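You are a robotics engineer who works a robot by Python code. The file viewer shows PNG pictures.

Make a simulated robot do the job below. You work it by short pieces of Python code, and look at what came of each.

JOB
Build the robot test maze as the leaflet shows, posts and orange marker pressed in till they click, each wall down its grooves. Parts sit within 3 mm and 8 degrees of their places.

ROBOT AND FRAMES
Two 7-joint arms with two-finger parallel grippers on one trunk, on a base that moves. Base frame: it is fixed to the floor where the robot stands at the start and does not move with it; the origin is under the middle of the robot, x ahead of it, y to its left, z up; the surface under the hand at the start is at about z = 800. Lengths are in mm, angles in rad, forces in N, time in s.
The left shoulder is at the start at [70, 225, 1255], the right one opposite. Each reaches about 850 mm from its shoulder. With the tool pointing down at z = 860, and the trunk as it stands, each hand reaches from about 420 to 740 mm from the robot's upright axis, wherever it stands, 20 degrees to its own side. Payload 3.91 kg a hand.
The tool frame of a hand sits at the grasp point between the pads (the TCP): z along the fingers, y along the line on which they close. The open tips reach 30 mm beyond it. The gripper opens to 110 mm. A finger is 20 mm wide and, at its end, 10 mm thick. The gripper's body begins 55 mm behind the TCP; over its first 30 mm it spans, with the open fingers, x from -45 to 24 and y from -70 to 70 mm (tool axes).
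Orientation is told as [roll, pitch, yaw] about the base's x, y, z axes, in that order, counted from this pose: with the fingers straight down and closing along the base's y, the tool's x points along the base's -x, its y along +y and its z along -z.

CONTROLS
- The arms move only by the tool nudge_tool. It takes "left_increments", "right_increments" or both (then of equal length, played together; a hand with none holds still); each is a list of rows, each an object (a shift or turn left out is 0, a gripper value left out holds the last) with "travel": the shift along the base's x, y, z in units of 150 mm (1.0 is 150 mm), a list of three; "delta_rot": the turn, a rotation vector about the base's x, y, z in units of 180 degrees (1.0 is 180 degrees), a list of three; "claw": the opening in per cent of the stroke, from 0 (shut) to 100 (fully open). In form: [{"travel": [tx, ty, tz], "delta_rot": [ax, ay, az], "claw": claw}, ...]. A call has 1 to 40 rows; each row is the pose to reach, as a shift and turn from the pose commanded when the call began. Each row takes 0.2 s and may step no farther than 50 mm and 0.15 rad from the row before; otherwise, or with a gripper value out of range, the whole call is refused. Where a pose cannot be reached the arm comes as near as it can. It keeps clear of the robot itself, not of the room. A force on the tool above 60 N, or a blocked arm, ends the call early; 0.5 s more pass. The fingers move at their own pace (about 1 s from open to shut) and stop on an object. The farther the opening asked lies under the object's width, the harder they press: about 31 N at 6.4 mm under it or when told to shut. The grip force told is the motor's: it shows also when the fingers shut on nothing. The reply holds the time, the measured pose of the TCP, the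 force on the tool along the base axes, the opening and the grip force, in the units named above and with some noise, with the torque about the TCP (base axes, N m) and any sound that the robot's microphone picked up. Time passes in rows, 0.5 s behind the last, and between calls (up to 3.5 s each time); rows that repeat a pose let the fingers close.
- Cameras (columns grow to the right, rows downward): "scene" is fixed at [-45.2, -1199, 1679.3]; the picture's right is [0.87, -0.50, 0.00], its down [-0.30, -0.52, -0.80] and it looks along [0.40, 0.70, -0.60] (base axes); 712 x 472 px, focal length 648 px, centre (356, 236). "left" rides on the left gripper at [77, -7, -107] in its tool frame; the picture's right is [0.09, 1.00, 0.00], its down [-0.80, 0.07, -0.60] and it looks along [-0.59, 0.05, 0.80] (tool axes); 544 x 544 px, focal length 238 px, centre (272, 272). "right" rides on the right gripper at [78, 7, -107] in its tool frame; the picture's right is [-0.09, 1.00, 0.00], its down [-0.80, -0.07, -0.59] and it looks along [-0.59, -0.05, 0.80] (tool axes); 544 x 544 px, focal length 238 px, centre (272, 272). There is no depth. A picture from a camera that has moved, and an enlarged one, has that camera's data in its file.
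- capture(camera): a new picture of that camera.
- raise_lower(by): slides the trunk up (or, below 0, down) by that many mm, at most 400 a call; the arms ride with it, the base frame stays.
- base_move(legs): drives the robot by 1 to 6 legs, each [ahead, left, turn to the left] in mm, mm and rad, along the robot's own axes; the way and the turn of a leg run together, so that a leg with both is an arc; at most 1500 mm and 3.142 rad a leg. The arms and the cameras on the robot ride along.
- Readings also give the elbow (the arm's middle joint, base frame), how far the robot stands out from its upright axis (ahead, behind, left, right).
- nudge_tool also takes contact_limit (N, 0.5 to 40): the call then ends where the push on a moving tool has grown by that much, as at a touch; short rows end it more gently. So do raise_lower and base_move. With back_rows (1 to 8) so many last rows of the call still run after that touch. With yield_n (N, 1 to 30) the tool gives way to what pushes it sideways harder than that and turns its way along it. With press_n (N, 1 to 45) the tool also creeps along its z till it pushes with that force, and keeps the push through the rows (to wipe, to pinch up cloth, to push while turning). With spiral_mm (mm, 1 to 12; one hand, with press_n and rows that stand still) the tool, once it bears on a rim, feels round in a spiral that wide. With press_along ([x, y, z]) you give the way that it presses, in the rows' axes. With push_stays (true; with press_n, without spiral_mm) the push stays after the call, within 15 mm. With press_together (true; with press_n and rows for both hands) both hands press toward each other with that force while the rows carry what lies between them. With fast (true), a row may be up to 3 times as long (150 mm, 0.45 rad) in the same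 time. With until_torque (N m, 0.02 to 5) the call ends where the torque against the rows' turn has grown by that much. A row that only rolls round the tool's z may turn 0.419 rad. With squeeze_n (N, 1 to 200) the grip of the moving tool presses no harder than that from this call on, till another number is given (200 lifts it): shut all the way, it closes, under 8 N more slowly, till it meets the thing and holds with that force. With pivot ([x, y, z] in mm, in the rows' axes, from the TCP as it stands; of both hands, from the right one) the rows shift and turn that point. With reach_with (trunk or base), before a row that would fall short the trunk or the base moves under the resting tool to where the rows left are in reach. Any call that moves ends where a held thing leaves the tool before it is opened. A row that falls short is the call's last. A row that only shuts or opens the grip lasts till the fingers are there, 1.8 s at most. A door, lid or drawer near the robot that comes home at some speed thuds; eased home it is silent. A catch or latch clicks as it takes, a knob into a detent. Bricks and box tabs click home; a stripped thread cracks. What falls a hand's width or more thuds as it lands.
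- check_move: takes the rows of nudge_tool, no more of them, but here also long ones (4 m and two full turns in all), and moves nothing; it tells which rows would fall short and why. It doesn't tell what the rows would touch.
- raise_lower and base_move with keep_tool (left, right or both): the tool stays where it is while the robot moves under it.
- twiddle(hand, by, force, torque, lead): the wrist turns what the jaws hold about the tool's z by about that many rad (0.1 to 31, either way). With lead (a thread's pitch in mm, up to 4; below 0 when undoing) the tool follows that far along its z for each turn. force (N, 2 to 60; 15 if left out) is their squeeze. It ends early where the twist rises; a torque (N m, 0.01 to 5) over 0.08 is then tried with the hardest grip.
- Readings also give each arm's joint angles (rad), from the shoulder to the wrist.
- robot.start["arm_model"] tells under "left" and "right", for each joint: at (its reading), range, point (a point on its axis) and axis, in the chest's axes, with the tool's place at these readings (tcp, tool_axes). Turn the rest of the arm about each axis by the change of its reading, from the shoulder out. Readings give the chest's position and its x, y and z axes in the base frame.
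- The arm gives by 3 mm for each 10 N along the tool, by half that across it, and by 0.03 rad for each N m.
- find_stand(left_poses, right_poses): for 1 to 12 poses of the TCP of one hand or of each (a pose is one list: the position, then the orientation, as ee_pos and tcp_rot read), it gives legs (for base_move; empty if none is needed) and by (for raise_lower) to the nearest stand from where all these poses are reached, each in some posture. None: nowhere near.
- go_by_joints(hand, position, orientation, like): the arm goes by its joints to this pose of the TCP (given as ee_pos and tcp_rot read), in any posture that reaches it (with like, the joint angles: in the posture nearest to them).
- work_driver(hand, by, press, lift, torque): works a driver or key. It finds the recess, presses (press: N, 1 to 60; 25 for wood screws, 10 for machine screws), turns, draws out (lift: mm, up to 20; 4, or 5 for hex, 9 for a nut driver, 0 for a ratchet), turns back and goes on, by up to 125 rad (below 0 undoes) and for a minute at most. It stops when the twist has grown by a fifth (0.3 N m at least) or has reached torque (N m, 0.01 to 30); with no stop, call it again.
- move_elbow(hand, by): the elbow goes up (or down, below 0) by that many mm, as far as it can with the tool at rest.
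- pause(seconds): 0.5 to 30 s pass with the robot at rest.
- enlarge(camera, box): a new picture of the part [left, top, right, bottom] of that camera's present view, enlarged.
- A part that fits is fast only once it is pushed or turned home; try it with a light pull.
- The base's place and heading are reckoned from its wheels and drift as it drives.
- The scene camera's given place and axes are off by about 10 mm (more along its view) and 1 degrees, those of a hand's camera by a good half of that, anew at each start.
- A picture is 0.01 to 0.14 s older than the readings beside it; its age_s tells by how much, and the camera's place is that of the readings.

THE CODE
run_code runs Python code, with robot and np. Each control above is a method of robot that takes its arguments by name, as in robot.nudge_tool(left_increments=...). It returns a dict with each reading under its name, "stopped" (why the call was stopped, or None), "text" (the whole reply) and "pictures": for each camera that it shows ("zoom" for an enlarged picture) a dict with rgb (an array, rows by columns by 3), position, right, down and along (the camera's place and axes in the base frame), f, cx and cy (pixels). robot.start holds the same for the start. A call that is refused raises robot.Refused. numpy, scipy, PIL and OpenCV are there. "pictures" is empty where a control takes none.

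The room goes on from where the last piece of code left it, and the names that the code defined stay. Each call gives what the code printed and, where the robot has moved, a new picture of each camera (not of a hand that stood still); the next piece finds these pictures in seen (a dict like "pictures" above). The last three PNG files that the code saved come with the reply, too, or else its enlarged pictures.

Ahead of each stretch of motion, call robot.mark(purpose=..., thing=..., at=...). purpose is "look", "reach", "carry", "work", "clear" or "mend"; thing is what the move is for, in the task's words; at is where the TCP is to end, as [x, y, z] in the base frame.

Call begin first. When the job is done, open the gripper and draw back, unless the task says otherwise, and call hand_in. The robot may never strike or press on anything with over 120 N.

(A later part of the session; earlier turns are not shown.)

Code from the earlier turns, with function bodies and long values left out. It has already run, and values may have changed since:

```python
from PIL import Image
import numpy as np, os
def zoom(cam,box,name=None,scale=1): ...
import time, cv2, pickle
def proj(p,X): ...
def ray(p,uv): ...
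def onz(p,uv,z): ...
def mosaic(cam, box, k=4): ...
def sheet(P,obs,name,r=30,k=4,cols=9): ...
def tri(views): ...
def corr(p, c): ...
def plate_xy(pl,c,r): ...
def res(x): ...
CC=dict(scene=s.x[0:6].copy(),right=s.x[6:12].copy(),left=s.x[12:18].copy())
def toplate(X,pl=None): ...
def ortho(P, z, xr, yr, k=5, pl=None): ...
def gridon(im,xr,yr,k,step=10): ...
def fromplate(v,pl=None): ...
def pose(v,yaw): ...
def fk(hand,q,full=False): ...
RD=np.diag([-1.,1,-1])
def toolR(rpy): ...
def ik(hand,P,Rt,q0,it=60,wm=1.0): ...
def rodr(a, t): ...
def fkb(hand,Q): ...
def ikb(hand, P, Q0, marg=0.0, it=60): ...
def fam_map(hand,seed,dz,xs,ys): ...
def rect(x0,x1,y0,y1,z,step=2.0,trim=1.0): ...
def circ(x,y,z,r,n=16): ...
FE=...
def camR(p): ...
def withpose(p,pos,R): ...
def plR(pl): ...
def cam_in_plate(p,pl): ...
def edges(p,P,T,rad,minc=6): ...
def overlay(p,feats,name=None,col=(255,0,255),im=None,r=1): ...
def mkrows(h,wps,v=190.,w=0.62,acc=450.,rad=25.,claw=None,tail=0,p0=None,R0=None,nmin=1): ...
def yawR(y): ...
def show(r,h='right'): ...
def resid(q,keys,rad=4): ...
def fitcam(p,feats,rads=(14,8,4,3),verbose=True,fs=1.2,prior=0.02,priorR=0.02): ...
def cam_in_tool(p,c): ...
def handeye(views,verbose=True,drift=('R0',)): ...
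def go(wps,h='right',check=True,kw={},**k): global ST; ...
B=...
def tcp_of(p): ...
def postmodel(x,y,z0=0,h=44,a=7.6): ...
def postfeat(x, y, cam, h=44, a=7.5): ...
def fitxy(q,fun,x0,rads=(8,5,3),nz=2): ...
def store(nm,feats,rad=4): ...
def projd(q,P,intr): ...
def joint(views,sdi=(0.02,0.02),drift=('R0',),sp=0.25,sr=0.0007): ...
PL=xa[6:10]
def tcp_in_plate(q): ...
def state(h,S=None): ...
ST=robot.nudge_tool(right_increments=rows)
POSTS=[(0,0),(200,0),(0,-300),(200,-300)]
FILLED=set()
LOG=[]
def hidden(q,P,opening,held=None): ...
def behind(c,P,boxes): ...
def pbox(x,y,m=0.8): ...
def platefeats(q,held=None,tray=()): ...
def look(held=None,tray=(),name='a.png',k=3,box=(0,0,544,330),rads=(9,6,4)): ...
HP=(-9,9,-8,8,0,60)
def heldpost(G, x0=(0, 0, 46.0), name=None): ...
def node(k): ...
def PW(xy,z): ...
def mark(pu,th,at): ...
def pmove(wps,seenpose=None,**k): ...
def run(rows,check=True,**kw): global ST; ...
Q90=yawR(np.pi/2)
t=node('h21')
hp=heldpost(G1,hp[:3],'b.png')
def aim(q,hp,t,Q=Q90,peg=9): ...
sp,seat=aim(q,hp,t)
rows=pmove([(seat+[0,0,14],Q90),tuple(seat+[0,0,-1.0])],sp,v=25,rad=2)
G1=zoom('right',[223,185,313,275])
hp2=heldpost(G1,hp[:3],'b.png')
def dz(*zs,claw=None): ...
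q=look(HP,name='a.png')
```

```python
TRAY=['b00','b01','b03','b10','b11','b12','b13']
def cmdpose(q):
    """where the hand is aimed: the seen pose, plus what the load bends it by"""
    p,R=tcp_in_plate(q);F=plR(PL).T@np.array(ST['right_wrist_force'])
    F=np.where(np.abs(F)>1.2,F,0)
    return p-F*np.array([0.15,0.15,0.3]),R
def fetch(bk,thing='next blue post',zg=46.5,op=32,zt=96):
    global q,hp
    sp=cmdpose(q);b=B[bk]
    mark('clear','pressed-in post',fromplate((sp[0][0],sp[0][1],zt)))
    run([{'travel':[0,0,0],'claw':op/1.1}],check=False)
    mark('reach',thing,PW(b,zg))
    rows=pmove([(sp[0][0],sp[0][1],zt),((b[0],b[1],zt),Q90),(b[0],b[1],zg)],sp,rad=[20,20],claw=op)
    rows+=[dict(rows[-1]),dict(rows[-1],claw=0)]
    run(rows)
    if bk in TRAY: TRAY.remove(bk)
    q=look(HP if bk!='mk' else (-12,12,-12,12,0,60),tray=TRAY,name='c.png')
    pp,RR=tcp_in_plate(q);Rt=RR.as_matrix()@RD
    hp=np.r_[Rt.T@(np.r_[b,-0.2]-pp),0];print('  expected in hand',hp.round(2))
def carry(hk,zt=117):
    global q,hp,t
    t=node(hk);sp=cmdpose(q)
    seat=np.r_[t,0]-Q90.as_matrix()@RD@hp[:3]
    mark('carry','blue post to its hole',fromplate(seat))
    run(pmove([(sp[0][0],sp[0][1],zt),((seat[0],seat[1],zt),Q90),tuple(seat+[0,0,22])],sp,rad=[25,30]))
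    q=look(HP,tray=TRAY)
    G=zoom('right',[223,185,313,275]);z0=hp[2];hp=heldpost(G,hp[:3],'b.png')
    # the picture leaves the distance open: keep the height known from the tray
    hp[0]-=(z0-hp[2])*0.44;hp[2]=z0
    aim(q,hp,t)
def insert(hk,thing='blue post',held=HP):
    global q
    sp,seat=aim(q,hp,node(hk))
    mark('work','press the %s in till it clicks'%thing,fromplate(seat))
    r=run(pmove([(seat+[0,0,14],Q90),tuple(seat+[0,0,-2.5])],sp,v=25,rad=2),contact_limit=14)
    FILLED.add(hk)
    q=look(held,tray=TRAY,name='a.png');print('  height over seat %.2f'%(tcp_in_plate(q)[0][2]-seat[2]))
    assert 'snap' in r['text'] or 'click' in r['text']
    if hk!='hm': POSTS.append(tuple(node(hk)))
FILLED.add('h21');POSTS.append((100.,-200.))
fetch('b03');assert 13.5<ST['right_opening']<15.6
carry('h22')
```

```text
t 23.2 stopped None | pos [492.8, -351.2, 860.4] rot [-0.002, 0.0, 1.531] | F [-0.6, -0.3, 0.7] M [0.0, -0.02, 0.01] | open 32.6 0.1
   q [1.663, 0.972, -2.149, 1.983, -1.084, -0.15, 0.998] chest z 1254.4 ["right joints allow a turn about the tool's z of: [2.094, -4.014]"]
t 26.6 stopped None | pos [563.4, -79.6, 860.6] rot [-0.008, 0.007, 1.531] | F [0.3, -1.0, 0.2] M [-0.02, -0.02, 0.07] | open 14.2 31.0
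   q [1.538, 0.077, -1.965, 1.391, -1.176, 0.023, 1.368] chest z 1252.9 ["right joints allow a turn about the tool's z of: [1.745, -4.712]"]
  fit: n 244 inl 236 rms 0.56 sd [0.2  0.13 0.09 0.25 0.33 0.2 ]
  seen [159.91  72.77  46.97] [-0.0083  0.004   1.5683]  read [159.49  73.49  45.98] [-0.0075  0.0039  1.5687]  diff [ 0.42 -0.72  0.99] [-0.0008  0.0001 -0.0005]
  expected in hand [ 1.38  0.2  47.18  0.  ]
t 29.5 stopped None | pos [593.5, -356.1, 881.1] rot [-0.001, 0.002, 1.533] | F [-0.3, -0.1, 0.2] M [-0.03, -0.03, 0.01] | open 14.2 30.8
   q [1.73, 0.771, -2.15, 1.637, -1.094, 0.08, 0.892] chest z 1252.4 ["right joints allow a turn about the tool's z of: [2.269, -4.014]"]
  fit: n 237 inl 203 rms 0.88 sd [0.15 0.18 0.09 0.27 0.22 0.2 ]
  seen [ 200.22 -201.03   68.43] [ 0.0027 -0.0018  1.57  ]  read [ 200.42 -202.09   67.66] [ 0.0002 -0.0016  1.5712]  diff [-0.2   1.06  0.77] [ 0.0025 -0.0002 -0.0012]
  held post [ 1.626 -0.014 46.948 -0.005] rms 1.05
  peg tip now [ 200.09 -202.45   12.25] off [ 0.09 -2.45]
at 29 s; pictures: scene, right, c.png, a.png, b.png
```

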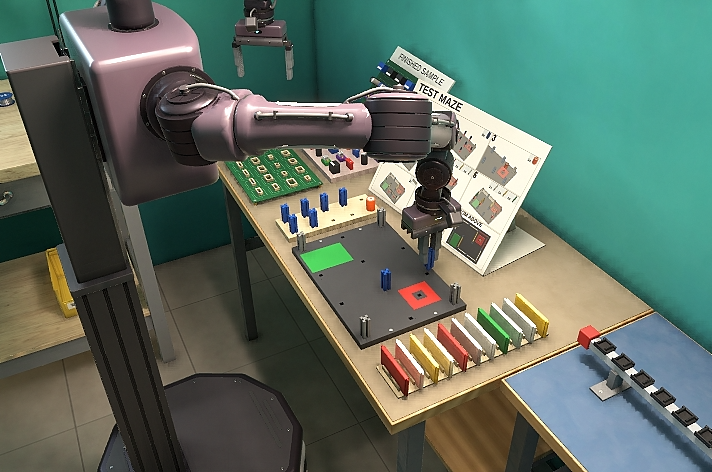

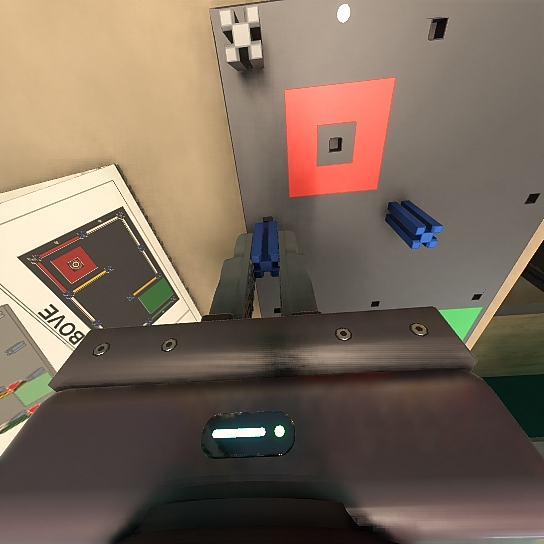

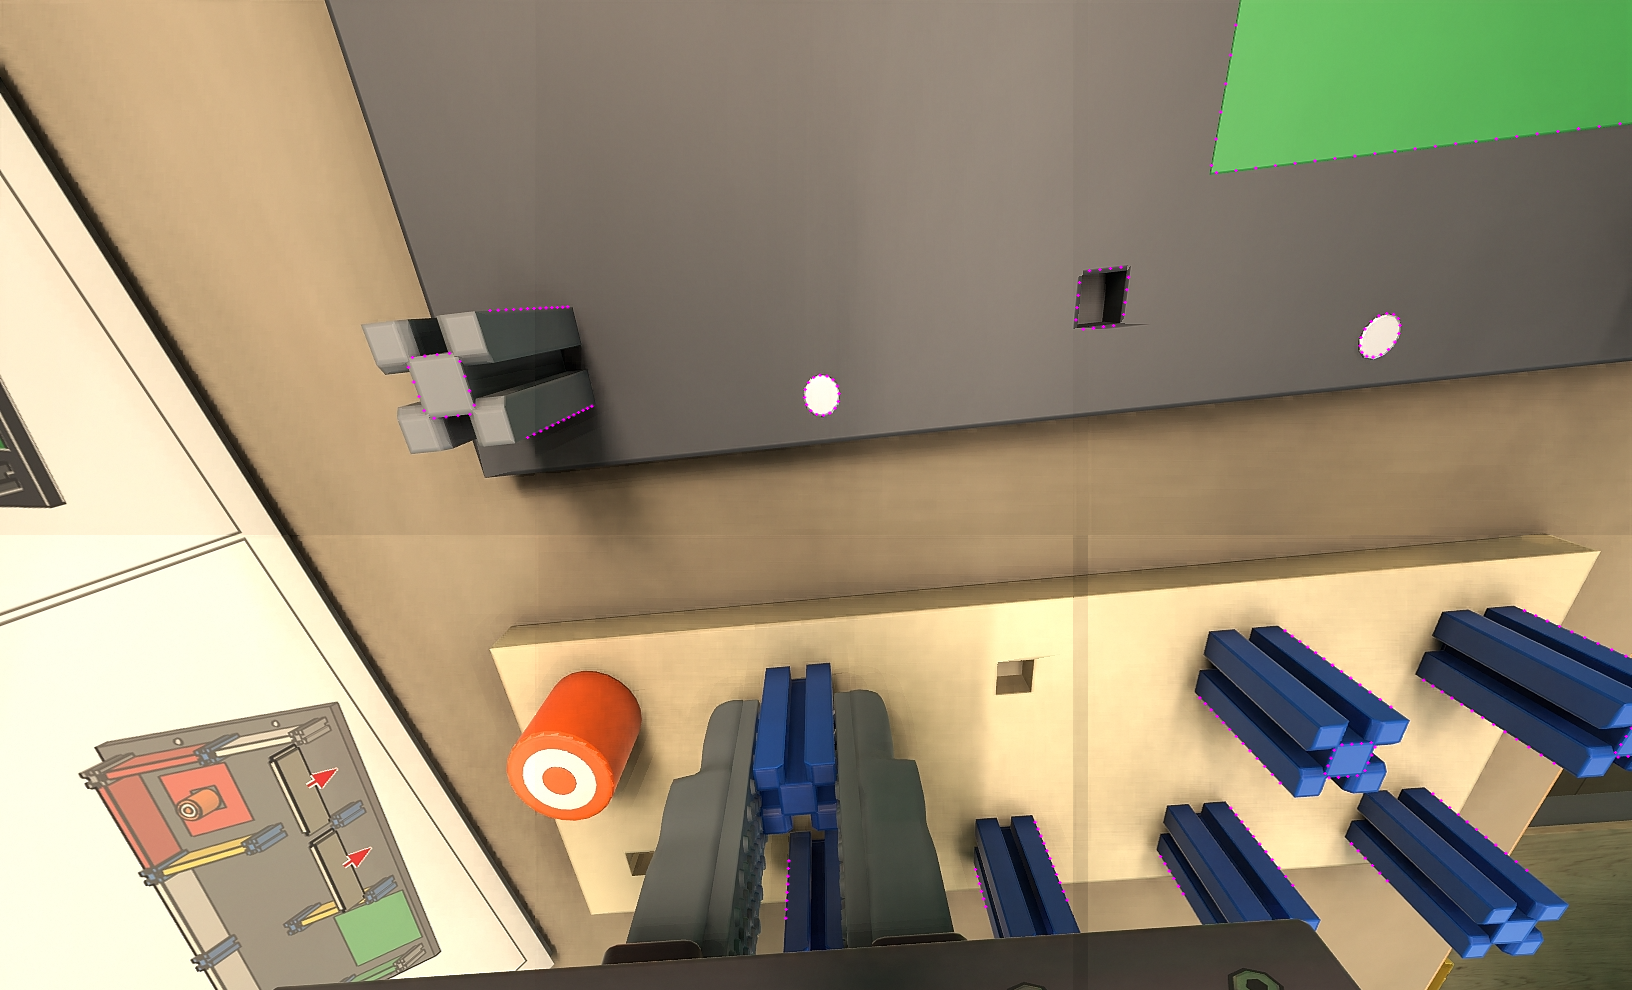

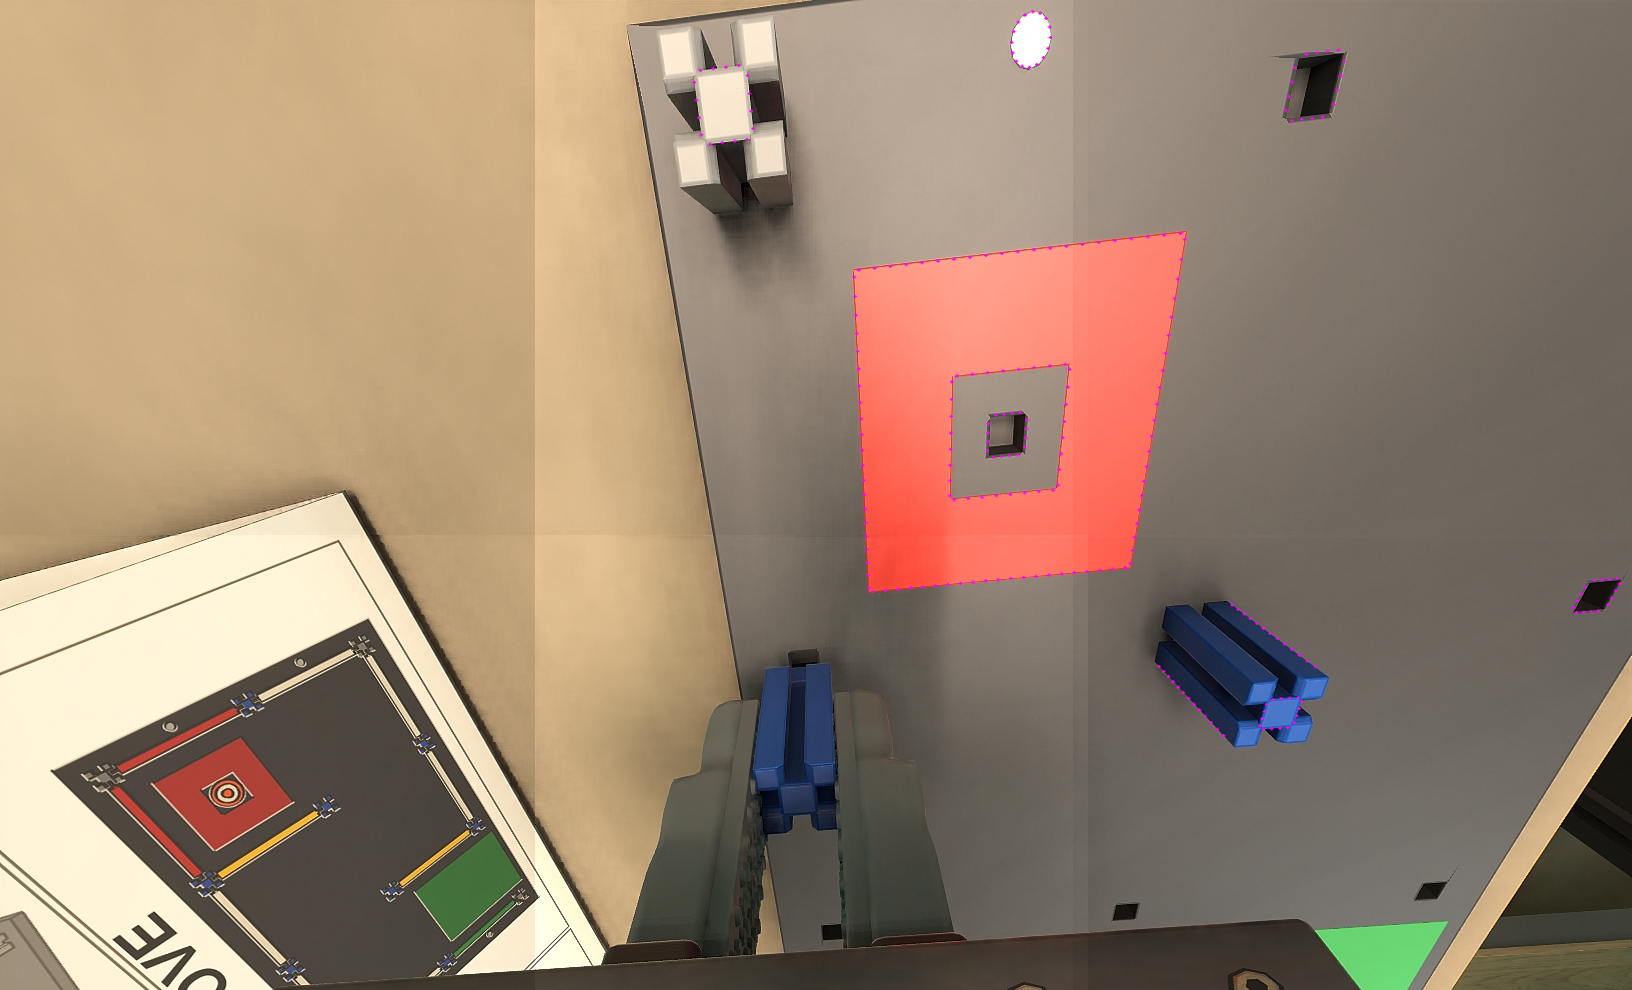

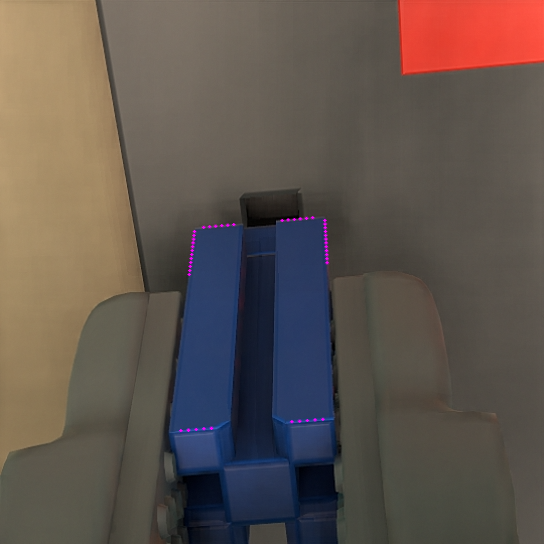

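```python
insert('h22')
```

```text
peg tip now [ 200.09 -202.45   12.25] off [ 0.09 -2.45]
t 31.2 stopped None | pos [593.5, -352.5, 859.1] rot [-0.002, 0.007, 1.53] | F [-0.4, -1.8, 6.4] M [-0.14, 0.0, 0.01] | open 14.2 30.8
   q [1.676, 0.744, -2.155, 1.599, -1.058, 0.056, 0.888] chest z 1252.4 ["right joints allow a turn about the tool's z of: [2.269, -4.014]", 'heard: snap']
  fit: n 207 inl 188 rms 0.80 sd [0.25 0.26 0.1  0.41 0.43 0.33]
  seen [ 200.1  -198.39   46.24] [ 0.0049 -0.0056  1.5688]  read [ 199.9  -198.45   46.15] [-0.0006  0.005   1.5678]  diff [0.19 0.06 0.1 ] [ 0.0056 -0.0107  0.0009]
  height over seat -0.93
at 31 s; pictures: scene, right, a.png
```

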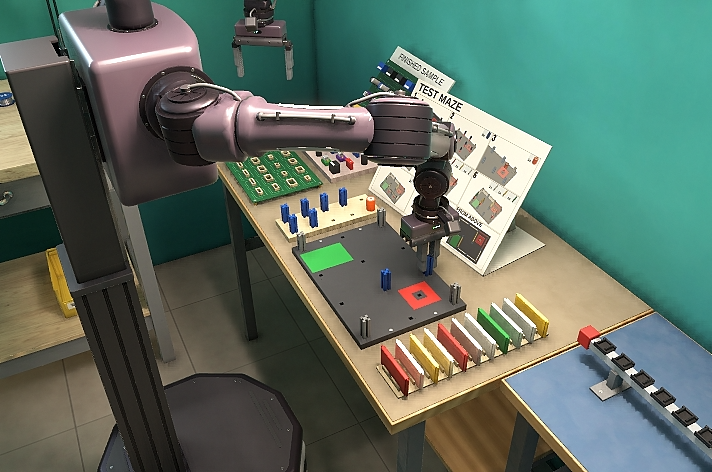

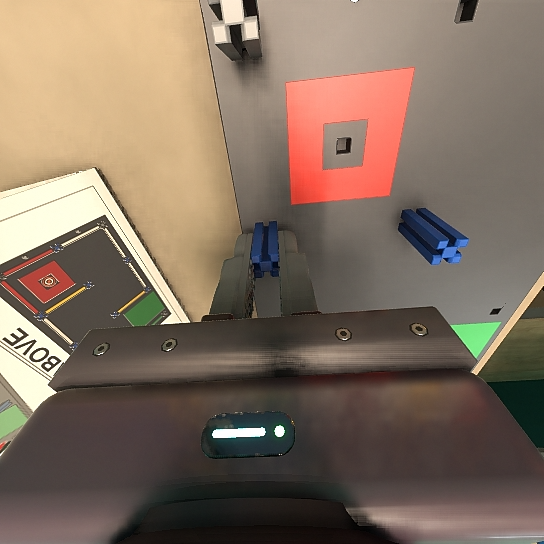

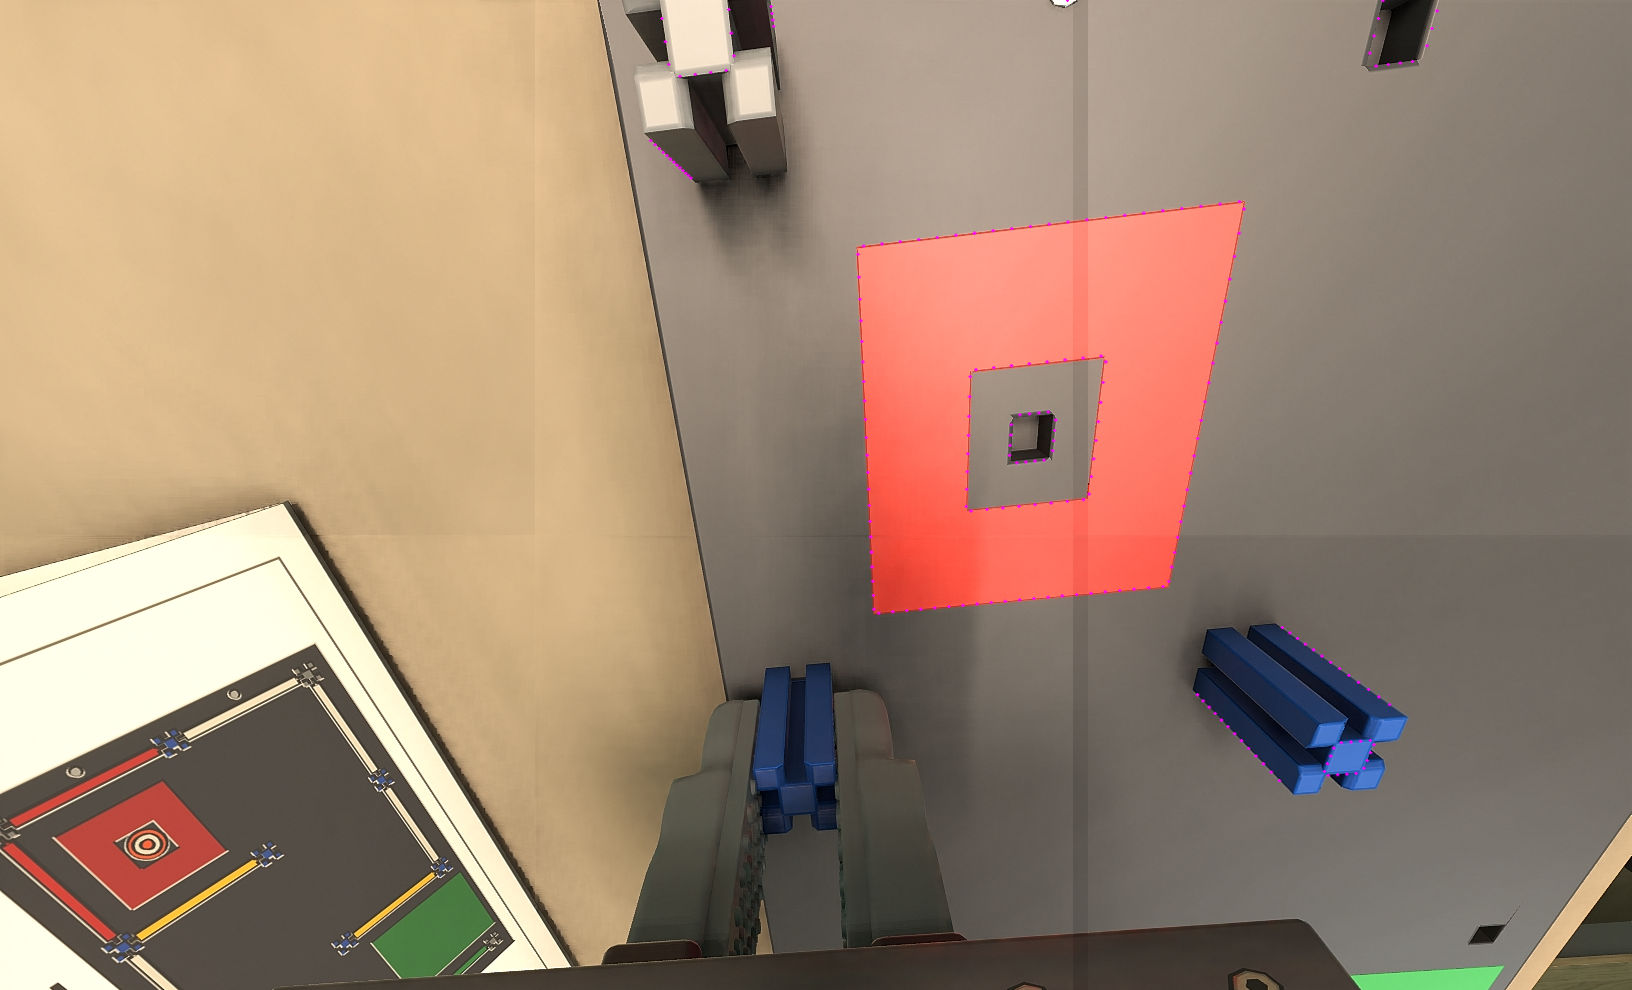

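```python
def edges(p,P,T,rad,minc=6):
    if 'sm' not in p: p['sm']=cv2.GaussianBlur(p['rgb'].astype(np.float32),(0,0),1.0)
    im=p['sm'];uv=proj(p,P);t=proj(p,P+0.1*T)-uv;t/=np.linalg.norm(t,axis=1,keepdims=True)+1e-12;n=np.c_[-t[:,1],t[:,0]]
    ss=np.arange(-rad-1,rad+1.01,0.5)
    S=uv[:,None]+ss[None,:,None]*n[:,None]-0.5
    ok=(S[...,0].min(1)>2)&(S[...,0].max(1)<im.shape[1]-3)&(S[...,1].min(1)>2)&(S[...,1].max(1)<im.shape[0]-3)&((P-p['position'])@p['along']>20)
    pr=sum(cv2.remap(im,(S[...,0]+k*t[:,0:1]).astype(np.float32),(S[...,1]+k*t[:,1:2]).astype(np.float32),cv2.INTER_LINEAR) for k in (-1.5,0,1.5))/3
    ch=np.linalg.norm(T,axis=1)>1.5      # long tangents mark hue edges
    pr[ch]=(pr[ch]-pr[ch].mean(2,keepdims=True))*1.5
    g=np.linalg.norm(pr[:,2:]-pr[:,:-2],axis=2);sc=ss[1:-1]
    i=np.argmax(g[:,1:-1],1)+1;a=np.arange(len(P))
    g0,g1,g2=g[a,i-1],g[a,i],g[a,i+1]
    d=sc[i]+0.5*np.clip(0.5*(g0-g2)/(g0-2*g1+g2-1e-6),-1,1)
    ok&=(g1>minc)&(g1>=g0)&(g1>=g2)
    return uv+d[:,None]*n,n,ok
def hue(f): return f[0],f[1]*2
FE['green']=hue(rect(-12,85,-85,-15,0.1,3));FE['red']=hue(rect(118,182,-282,-218,0.1,3));FE['redin']=hue(rect(138,162,-262,-238,0.1,3))
def resid(q,keys,rad=4):
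    for k in keys:
        P,T=FE[k] if isinstance(k,str) else k[1];e,n,ok=edges(q,P,T,rad);T=T/np.linalg.norm(T,axis=1,keepdims=True)
        k=k if isinstance(k,str) else k[0]
        if ok.sum()<3: continue
        d=((e-proj(q,P))*n).sum(1);N=np.cross(T,[0,0,1.]);sc=((proj(q,P+0.1*N)-proj(q,P))*n).sum(1)/0.1;mm=d/(sc+1e-9)
        if k[0]=='s': print('   ',k,ok.sum(),np.round(np.linalg.lstsq(np.c_[N[ok,:2],np.ones(ok.sum())],mm[ok],rcond=None)[0],2));continue
        print('   ',k,[round(float(np.median(mm[ok&(np.abs(T-t).sum(1)<0.1)])),2) if (ok&(np.abs(T-t).sum(1)<0.1)).any() else None for t in ([1,0,0],[0,1,0],[-1,0,0],[0,-1,0])])
STs=ST
for i,(M,qq,S_) in enumerate(LOG):
    ST=S_;q0=cam_in_plate(corr(M,CC['right']),PL)
    sv=(set(FILLED),list(POSTS))
    if i<6: FILLED.clear();POSTS[:]=POSTS[:4]
    else: POSTS[:]=POSTS[:5]
    f=platefeats(q0,HP,['b00','b01','b10','b11'] if i in (0,5) else [])
    FILLED.update(sv[0]);POSTS[:]=sv[1]
    qn=fitcam(q0,[f],rads=(9,6,4),prior=0.7,priorR=0.5);pp,RR=tcp_in_plate(qn)
    p,R=state('right',S_)
    print(i,pp.round(2),RR.as_euler('xyz').round(4),'minus reading',(pp-toplate(p)).round(2),(RR.as_euler('xyz')-(yawR(-PL[3])*R).as_euler('xyz')).round(4))
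    if i in (0,1,2,6): resid(qn,['green','red','redin','s00','s01','s30','s31','edge','hm',('top30',rect(-3.5,3.5,-303.5,-296.5,44,1,1)),('top32',rect(196.5,203.5,-303.5,-296.5,44,1,1)),('top02',rect(196.5,203.5,-3.5,3.5,44,1,1))],5)
ST=STs
```

```text
fit: n 279 inl 265 rms 0.56 sd [0.12 0.09 0.06 0.19 0.19 0.12]
0 [109.88  71.42  47.13] [ 0.0062 -0.001   1.5679] minus reading [ 1.02 -0.82  1.7 ] [ 0.0002 -0.003   0.0004]
    green [None, 0.12, 0.04, 0.21]
    s00 16 [ 0.03  0.06 -0.01]
    s01 16 [ 0.06 -0.05 -0.05]
    edge [None, -0.05, -0.01, 0.17]
    top02 [0.06, -0.37, -0.01, -0.1]
  fit: n 283 inl 277 rms 0.70 sd [0.18 0.09 0.06 0.17 0.22 0.19]
1 [  99.77 -199.92   69.84] [-0.0019 -0.0003  1.5781] minus reading [-0.28  0.68  2.01] [ 0.0021 -0.0013 -0.0004]
    red [0.09, 0.07, 0.04, 0.06]
    redin [-0.09, -0.08, -0.12, -0.15]
    s30 16 [ 0.03 -0.08  0.01]
    s31 16 [-0.01 -0.01 -0.02]
    edge [-0.02, -0.2, None, 0.17]
    hm [-0.05, -0.35, 0.05, 0.22]
    top30 [None, 0.1, 0.01, -0.38]
    top32 [-0.05, None, 0.05, 0.02]
  fit: n 227 inl 204 rms 0.63 sd [0.16 0.14 0.08 0.28 0.22 0.18]
2 [ 100.17 -199.64   47.2 ] [-0.0006 -0.0011  1.5698] minus reading [0.74 0.68 0.56] [ 0.0014 -0.0031  0.0003]
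    red [0.05, 0.04, 0.06, 0.01]
    redin [-0.08, -0.08, -0.13, -0.15]
    s30 4 [ 0.06  0.15 -0.17]
    s31 16 [-0.02  0.02 -0.02]
    edge [-0.08, -0.25, None, 0.28]
    hm [-0.1, -0.37, 0.04, 0.21]
  fit: n 226 inl 205 rms 0.65 sd [0.16 0.14 0.08 0.28 0.22 0.18]
3 [ 100.23 -199.63   47.09] [ 0.0014 -0.0017  1.5697] minus reading [0.6  0.68 0.46] [ 0.0024 -0.0037  0.0002]
  fit: n 226 inl 205 rms 0.66 sd [0.16 0.14 0.08 0.28 0.22 0.18]
4 [ 100.25 -199.64   47.09] [ 0.0017 -0.0018  1.5697] minus reading [0.71 0.78 0.45] [ 0.0027 -0.0018  0.0002]
  fit: n 219 inl 210 rms 0.57 sd [0.21 0.13 0.11 0.23 0.35 0.22]
5 [159.96  72.8   46.91] [-0.0076  0.0066  1.5684] minus reading [ 0.72 -0.58 -0.42] [ 0.0004 -0.0004 -0.0011]
  fit: n 238 inl 222 rms 0.59 sd [0.15 0.17 0.09 0.25 0.22 0.19]
6 [ 200.18 -201.01   68.62] [ 0.0018 -0.0018  1.5702] minus reading [0.22 0.75 0.79] [ 0.0028 -0.0038 -0.0013]
    green [-0.19, None, None, 0.46]
    red [0.07, 0.03, 0.03, 0.09]
    redin [-0.11, -0.12, -0.12, -0.13]
    s31 16 [ 0.01  0.04 -0.02]
    edge [-0.09, -0.07, None, 0.34]
    hm [0.23, 0.24, 0.08, 0.14]
    top32 [-0.03, 0.0, -0.01, -0.0]
  fit: n 211 inl 200 rms 0.44 sd [0.23 0.23 0.08 0.35 0.4  0.31]
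7 [ 199.95 -198.18   46.75] [-0.0002  0.0025  1.5688] minus reading [ 0.13 -0.02  0.91] [ 0.0018 -0.0045  0.0004]
at 31 s; pictures: none, as the robot has not moved
```

```python
q=qn
_ov=overlay
def overlay(p,feats,name=None,col=(255,0,255),im=None,r=1):
    im=_ov(p,feats,None,col,im,r)
    if name and name in SHOW:
        I=Image.fromarray(im)
        if I.width>1200: I=I.resize((I.width*2//3,I.height*2//3),Image.LANCZOS)
        I.save(name)
    return im
SHOW={'a.png'}
def cycle(bk,hk):
    fetch(bk);assert 13.5<ST['right_opening']<15.6
    carry(hk);assert ST['stopped'] is None and 13.5<ST['right_opening']<15.6
    insert(hk)
cycle('b01','h31')
```

```text
t 32.5 stopped None | pos [593.4, -352.9, 859.5] rot [0.001, 0.007, 1.531] | F [0.7, -0.7, 0.2] M [0.02, 0.0, 0.02] | open 32.7 0.1
   q [1.677, 0.747, -2.154, 1.602, -1.061, 0.056, 0.89] chest z 1251.9 ["right joints allow a turn about the tool's z of: [2.269, -4.014]"]
t 36.2 stopped None | pos [464.1, -75.7, 860.3] rot [0.0, 0.003, 1.54] | F [-0.6, -0.8, -0.7] M [0.0, 0.02, 0.0] | open 14.3 30.6
   q [1.552, 0.115, -1.963, 1.749, -1.185, -0.091, 1.651] chest z 1248.3 ["right joints allow a turn about the tool's z of: [1.396, -4.014]"]
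  fit: n 223 inl 213 rms 0.52 sd [0.15 0.11 0.09 0.26 0.25 0.16]
  seen [59.94 73.43 47.4 ] [0.0008 0.0004 1.579 ]  read [60.43 73.09 45.97] [-0.0009  0.0022  1.5778]  diff [-0.49  0.34  1.43] [ 0.0018 -0.0018  0.0012]
  expected in hand [ 2.11 -0.08 47.6   0.  ]
t 39.7 stopped None | pos [488.9, -450.7, 884.4] rot [-0.003, -0.003, 1.53] | F [0.6, -0.4, -0.2] M [0.0, 0.0, -0.02] | open 14.3 31.3
   q [1.785, 1.271, -2.176, 1.957, -1.171, -0.091, 0.689] chest z 1248.9 ["right joints allow a turn about the tool's z of: [2.269, -3.665]"]
  fit: n 171 inl 171 rms 0.40 sd [0.34 0.2  0.07 0.33 0.45 0.14]
  seen [ 100.14 -300.29   69.9 ] [-0.0018 -0.0014  1.5694]  read [  99.61 -300.32   69.18] [-0.0022 -0.003   1.5684]  diff [0.53 0.03 0.72] [0.0003 0.0016 0.001 ]
  held post [ 2.52   0.027 46.619  0.003] rms 0.66
  peg tip now [ 100.21 -302.31   13.3 ] off [ 0.21 -2.31]
  peg tip now [ 100.21 -302.31   13.3 ] off [ 0.21 -2.31]
t 41.4 stopped None | pos [489.2, -447.3, 859.3] rot [-0.004, 0.002, 1.529] | F [-0.2, -1.3, 8.3] M [-0.13, 0.07, 0.02] | open 14.3 30.9
   q [1.723, 1.234, -2.189, 1.918, -1.103, -0.113, 0.684] chest z 1249.3 ["right joints allow a turn about the tool's z of: [2.269, -3.665]", 'heard: snap']
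  fit: n 161 inl 160 rms 0.44 sd [0.3  0.19 0.05 0.37 0.43 0.13]
  seen [  99.92 -297.64   47.08] [-0.0014  0.0012  1.5692]  read [  99.02 -297.93   47.02] [-0.0001 -0.0011  1.5693]  diff [0.9  0.29 0.06] [-0.0013  0.0023 -0.    ]
  height over seat -0.52
at 41 s; pictures: scene, right, a.png
```

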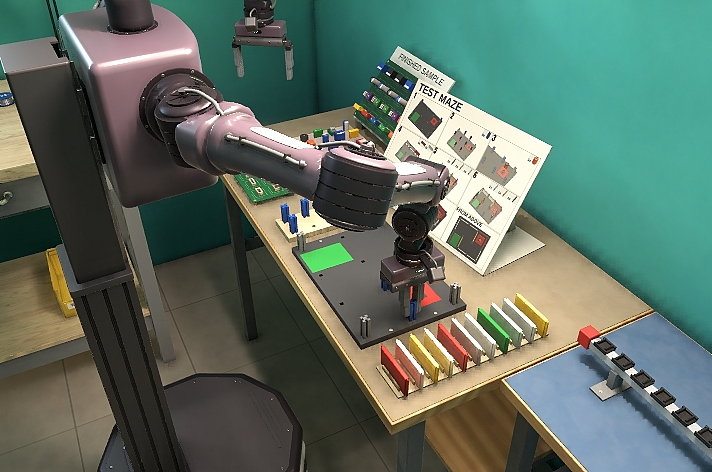

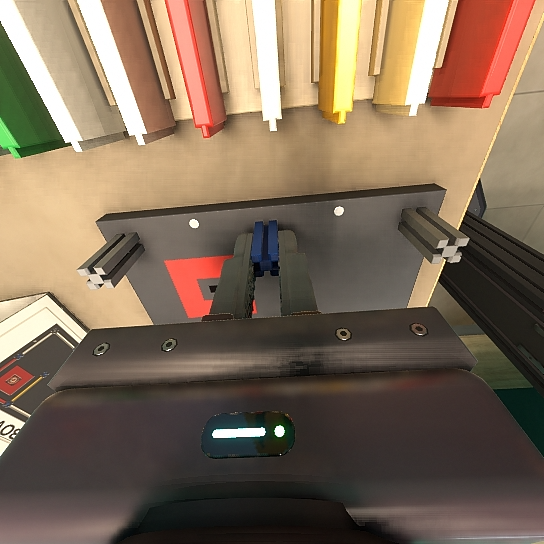

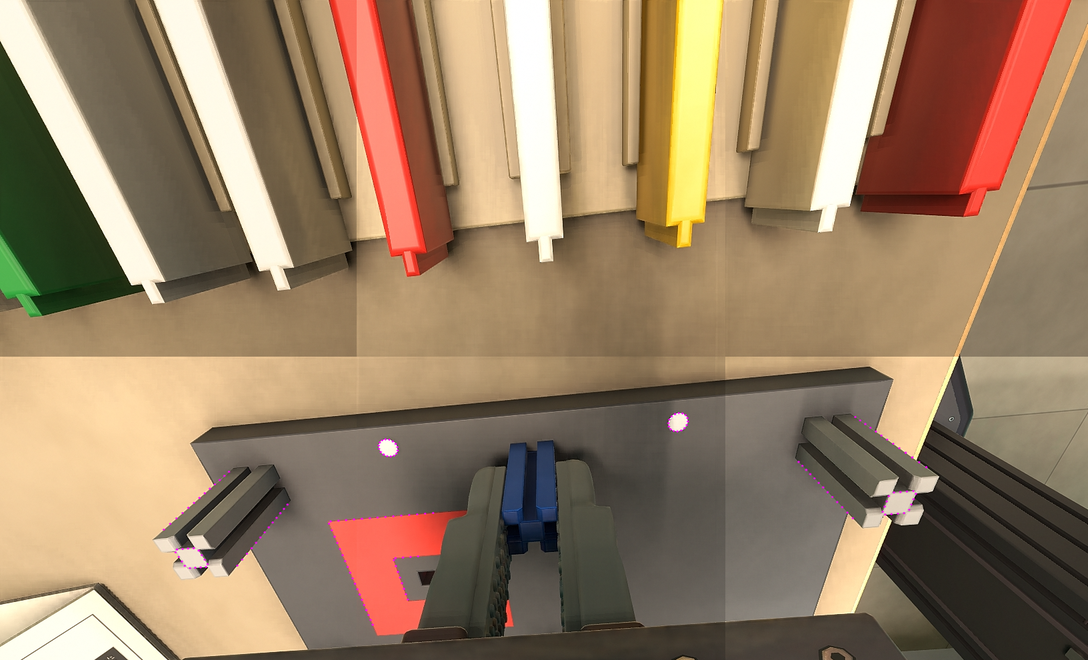

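```python
def fetch(bk,thing='next blue post',zg=46.5,op=32,zt=96):
    global q,hp
    sp=cmdpose(q);b=np.array(B[bk]);ey=min(1.8,0.007*(b[1]-sp[0][1]))
    mark('clear','pressed-in post',fromplate((sp[0][0],sp[0][1],zt)))
    run([{'travel':[0,0,0],'claw':op/1.1}],check=False)
    mark('reach',thing,PW(b,zg))
    rows=pmove([(sp[0][0],sp[0][1],zt),((b[0],b[1]-ey,zt),Q90),(b[0],b[1]-ey,zg)],sp,rad=[20,20],claw=op)
    rows+=[dict(rows[-1]),dict(rows[-1],claw=0)]
    run(rows)
    if bk in TRAY: TRAY.remove(bk)
    q=look(HP if bk!='mk' else (-12,12,-12,12,0,60),tray=TRAY,name='c.png')
    pp,RR=tcp_in_plate(q);Rt=RR.as_matrix()@RD
    hp=np.r_[Rt.T@(np.r_[b,0.2]-pp),0];print('  expected in hand',hp.round(2))
def carry(hk,zt=117):
    global q,hp,t
    t=node(hk);sp=cmdpose(q)
    seat=np.r_[t,0]-Q90.as_matrix()@RD@hp[:3]
    mark('carry','blue post to its hole',fromplate(seat))
    seat[1]+=min(1.8,0.007*(sp[0][1]-t[1]))
    run(pmove([(sp[0][0],sp[0][1],zt),((seat[0],seat[1],zt),Q90),tuple(seat+[0,0,22])],sp,rad=[25,30]))
    q=look(HP,tray=TRAY)
    G=zoom('right',[223,185,313,275]);z0=hp[2];hp=heldpost(G,hp[:3],'b.png')
    hp[0]+=(z0-hp[2])*-0.44;hp[2]=z0
cycle('b00','h20')
```

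```text
t 43.0 stopped None | pos [489.4, -446.9, 859.7] rot [0.001, 0.001, 1.53] | F [-0.8, 0.1, -0.2] M [0.01, 0.0, 0.01] | open 32.8 0.0
   q [1.723, 1.234, -2.187, 1.922, -1.108, -0.112, 0.686] chest z 1249.0 ["right joints allow a turn about the tool's z of: [2.269, -3.665]"]
t 46.9 stopped None | pos [414.1, -76.8, 860.1] rot [0.001, 0.001, 1.53] | F [-0.1, 0.0, 0.1] M [0.0, 0.01, 0.03] | open 14.5 30.7
   q [1.557, 0.089, -1.995, 1.888, -1.168, -0.145, 1.813] chest z 1250.7 ["right joints allow a turn about the tool's z of: [1.222, -3.84]"]
  fit: n 164 inl 151 rms 0.44 sd [0.15 0.13 0.19 0.3  0.28 0.22]
  seen [ 9.3  70.96 46.66] [ 0.0008 -0.0006  1.5703]  read [ 8.99 71.16 45.88] [0.0006 0.0019 1.5688]  diff [ 0.3  -0.2   0.77] [ 0.0001 -0.0025  0.0015]
  expected in hand [-0.41 -0.64 46.46  0.  ]
t 49.8 stopped None | pos [393.3, -347.0, 881.6] rot [0.0, -0.001, 1.53] | F [0.3, -0.3, 0.4] M [0.01, 0.03, 0.05] | open 14.5 31.6
   q [1.73, 1.176, -2.204, 2.347, -1.168, -0.29, 1.133] chest z 1246.5 ["right joints allow a turn about the tool's z of: [1.92, -4.189]"]
  fit: n 236 inl 230 rms 0.56 sd [0.11 0.15 0.1  0.21 0.16 0.18]
  seen [   0.21 -200.11   68.04] [-0.0003 -0.0016  1.5704]  read [  -0.23 -200.9    66.17] [ 0.0005 -0.0018  1.5691]  diff [0.45 0.79 1.87] [-0.0008  0.0002  0.0013]
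  held post [ 0.3    0.024 46.046 -0.003] rms 0.50
  peg tip now [   0.21 -200.14   12.58] off [ 0.21 -0.14]
t 51.4 stopped None | pos [393.4, -346.5, 860.2] rot [0.0, 0.001, 1.53] | F [-0.1, -3.0, 8.8] M [-0.03, 0.04, 0.01] | open 14.5 31.0
   q [1.613, 1.159, -2.164, 2.293, -1.126, -0.346, 1.091] chest z 1248.3 ["right joints allow a turn about the tool's z of: [1.92, -4.014]", 'heard: snap']
  fit: n 180 inl 167 rms 0.50 sd [0.1  0.17 0.1  0.24 0.19 0.2 ]
  seen [  -0.09 -199.94   46.55] [-0.0019 -0.0002  1.5696]  read [   0.   -199.77   46.14] [-0.0017 -0.0011  1.5684]  diff [-0.09 -0.17  0.41] [-0.0002  0.0009  0.0011]
  height over seat 0.09
at 51 s; pictures: scene, right, a.png
```

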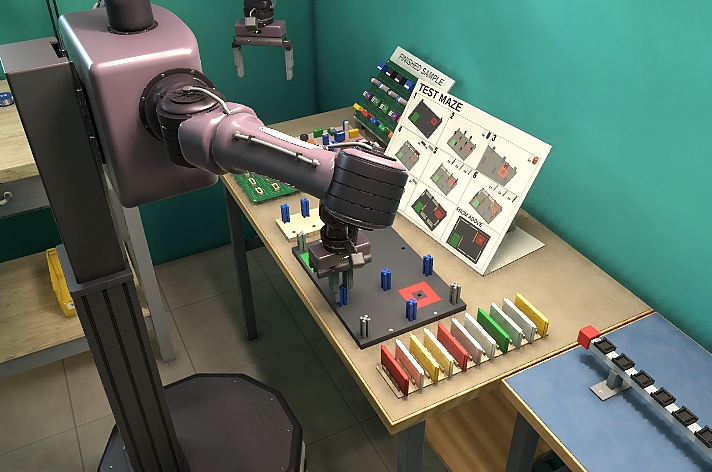

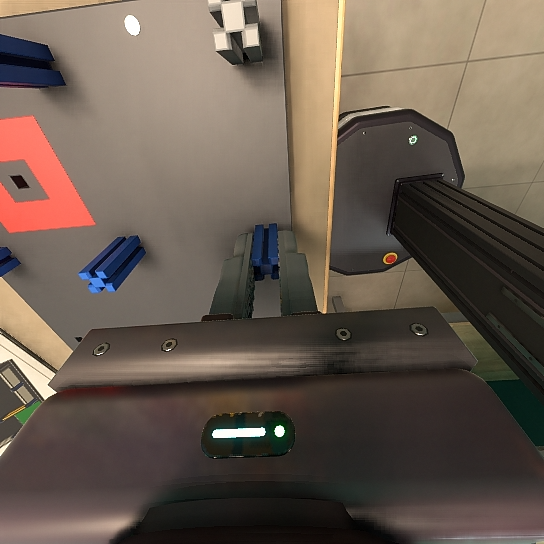

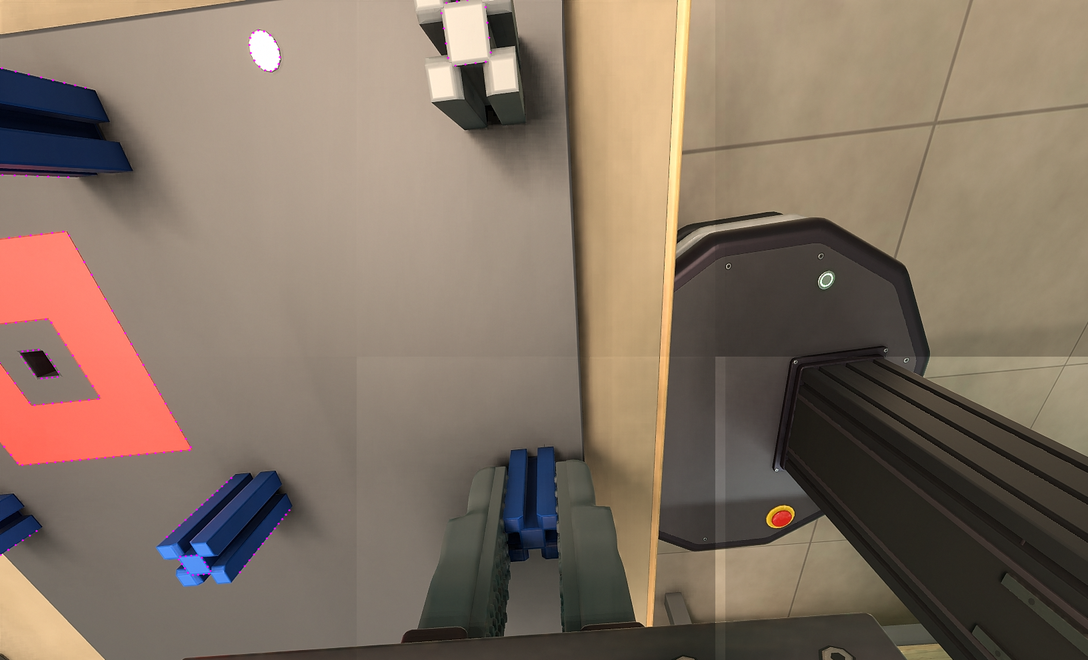

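```python
cycle('b13','h12')
```

```text
t 53.0 stopped None | pos [393.7, -346.1, 860.3] rot [0.003, -0.001, 1.53] | F [0.0, -0.2, -0.5] M [0.01, 0.0, -0.03] | open 32.4 0.1
   q [1.614, 1.161, -2.162, 2.295, -1.127, -0.342, 1.093] chest z 1248.1 ["right joints allow a turn about the tool's z of: [1.92, -4.014]"]
t 56.8 stopped None | pos [565.9, -36.0, 860.2] rot [0.005, 0.004, 1.531] | F [-0.1, -0.8, 0.8] M [-0.02, 0.01, -0.04] | open 14.4 30.8
   q [1.553, -0.077, -1.991, 1.251, -1.168, 0.112, 1.395] chest z 1248.9 ["right joints allow a turn about the tool's z of: [1.745, -4.887]"]
  fit: n 140 inl 137 rms 0.40 sd [0.14 0.2  0.11 0.4  0.24 0.17]
  seen [159.88 118.19  46.44] [0.0052 0.0016 1.5685]  read [159.49 119.45  46.42] [ 0.0056 -0.0003  1.5706]  diff [ 0.39 -1.27  0.02] [-0.0004  0.0019 -0.002 ]
  expected in hand [-1.19 -0.45 46.23  0.  ]
t 59.5 stopped None | pos [596.6, -255.0, 880.4] rot [-0.002, 0.006, 1.532] | F [-0.8, -0.3, 0.3] M [-0.02, 0.0, -0.04] | open 14.4 31.4
   q [1.71, 0.515, -2.117, 1.607, -1.093, 0.098, 1.122] chest z 1247.9 ["right joints allow a turn about the tool's z of: [2.094, -4.363]"]
  fit: n 177 inl 172 rms 0.61 sd [0.13 0.18 0.11 0.26 0.17 0.2 ]
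  seen [199.42 -99.87  67.94] [-0.003   0.0054  1.5702]  read [ 199.72 -100.3    66.98] [-0.003   0.0061  1.5686]  diff [-0.3   0.43  0.96] [ 0.     -0.0007  0.0016]
  held post [-0.74   0.094 45.796 -0.002] rms 0.93
  peg tip now [199.49 -99.24  12.7 ] off [-0.51  0.76]
t 60.9 stopped None | pos [598.8, -255.0, 859.3] rot [0.001, -0.002, 1.531] | F [-0.6, -1.6, 6.1] M [-0.37, -0.2, 0.01] | open 14.4 30.9
   q [1.663, 0.506, -2.128, 1.569, -1.056, 0.08, 1.101] chest z 1248.0 ["right joints allow a turn about the tool's z of: [2.094, -4.189]", 'heard: snap']
  fit: n 95 inl 95 rms 0.62 sd [0.14 0.34 0.13 0.64 0.22 0.27]
  seen [ 199.97 -100.87   47.09] [ 0.0018 -0.0055  1.5699]  read [ 199.25 -101.5    44.95] [ 0.003  -0.0031  1.57  ]  diff [0.72 0.63 2.13] [-0.0012 -0.0024 -0.0001]
  height over seat 0.85
at 61 s; pictures: scene, right, a.png
```

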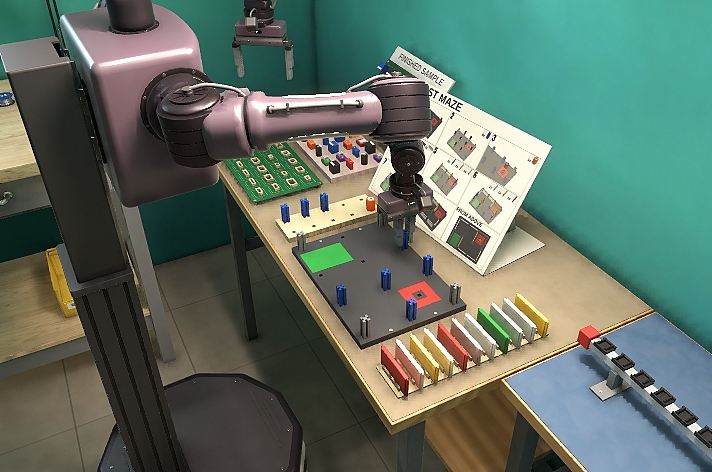

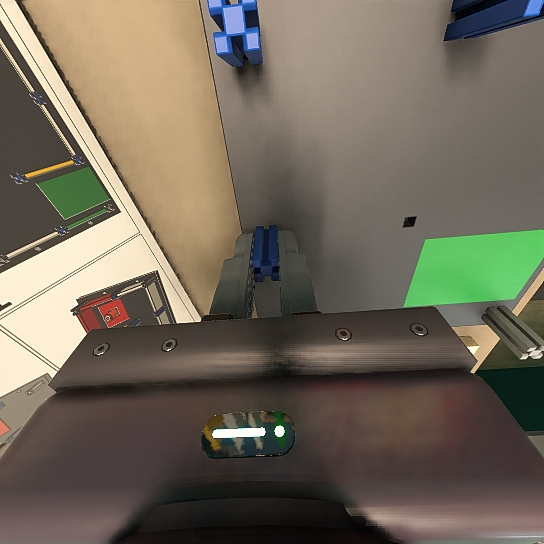

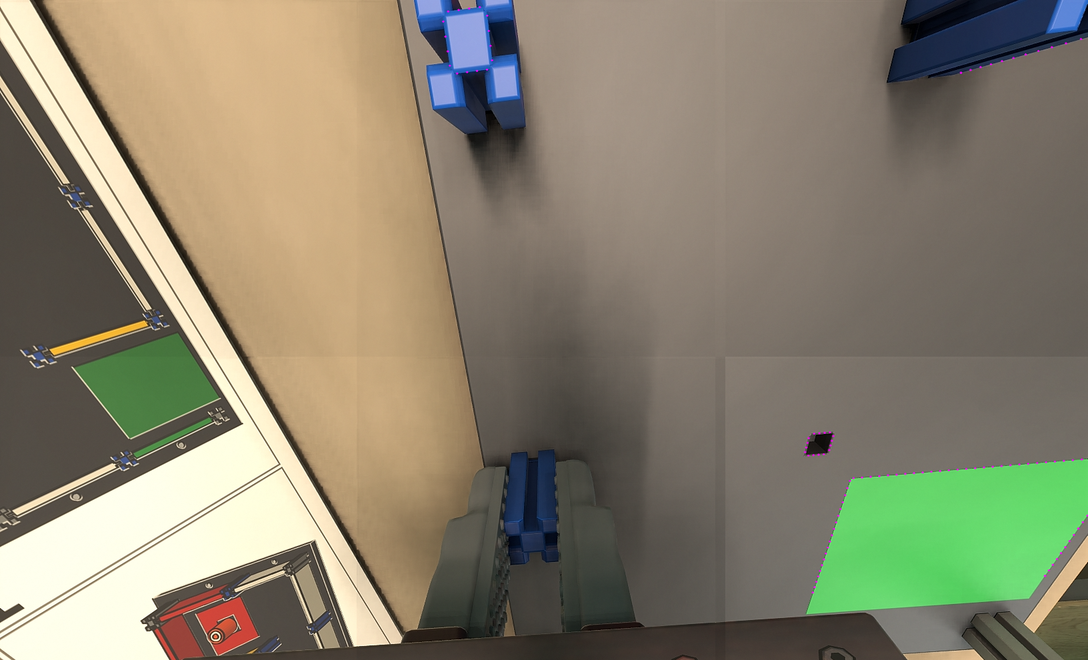

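```python
cycle('b12','h11')
```

```text
t 62.3 stopped None | pos [599.2, -254.9, 859.2] rot [0.001, 0.002, 1.533] | F [-0.3, -0.4, -0.3] M [0.02, 0.03, 0.01] | open 32.7 0.1
   q [1.663, 0.503, -2.128, 1.567, -1.058, 0.08, 1.1] chest z 1247.9 ["right joints allow a turn about the tool's z of: [2.094, -4.189]"]
t 65.8 stopped None | pos [516.3, -33.3, 858.9] rot [0.001, 0.001, 1.533] | F [0.5, -0.7, -0.7] M [0.01, 0.0, -0.01] | open 14.6 31.3
   q [1.567, -0.047, -1.995, 1.452, -1.147, 0.044, 1.546] chest z 1249.0 ["right joints allow a turn about the tool's z of: [1.571, -2.793]"]
  fit: n 110 inl 107 rms 0.41 sd [0.19 0.2  0.12 0.43 0.31 0.19]
  seen [110.58 118.81  45.89] [ 0.0031 -0.0032  1.5724]  read [111.29 119.35  44.21] [ 0.0002 -0.0035  1.5727]  diff [-0.71 -0.54  1.68] [ 0.0029  0.0003 -0.0002]
  expected in hand [-0.45  0.33 45.69  0.  ]
t 68.5 stopped None | pos [497.7, -251.3, 878.8] rot [-0.004, 0.004, 1.534] | F [0.7, 0.1, 0.3] M [0.01, 0.01, 0.04] | open 14.6 31.0
   q [1.724, 0.651, -2.129, 1.99, -1.096, -0.079, 1.325] chest z 1249.5 ["right joints allow a turn about the tool's z of: [1.745, -4.363]"]
  fit: n 225 inl 218 rms 0.40 sd [0.12 0.09 0.04 0.16 0.15 0.12]
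  seen [ 100.16 -100.01   66.82] [-0.0043  0.0009  1.5729]  read [100.18 -99.44  66.5 ] [-0.0052  0.0009  1.5724]  diff [-0.02 -0.57  0.32] [ 0.0009 -0.0001  0.0004]
  held post [-0.137  0.03  45.195 -0.001] rms 0.81
  peg tip now [100.37 -99.7   12.13] off [0.37 0.3 ]
t 69.9 stopped None | pos [497.4, -250.5, 858.0] rot [0.0, 0.0, 1.534] | F [0.0, -0.1, 3.9] M [0.02, 0.04, -0.01] | open 14.6 30.8
   q [1.674, 0.637, -2.145, 1.951, -1.061, -0.11, 1.3] chest z 1249.5 ["right joints allow a turn about the tool's z of: [1.745, -4.363]", 'heard: snap']
  fit: n 142 inl 139 rms 0.54 sd [0.09 0.13 0.05 0.24 0.14 0.11]
  seen [  99.92 -100.25   45.81] [-0.0033  0.0008  1.572 ]  read [  99.82 -101.69   44.01] [-0.0024  0.0005  1.573 ]  diff [0.11 1.45 1.8 ] [-0.0009  0.0003 -0.001 ]
  height over seat 0.12
at 70 s; pictures: scene, right, a.png
```

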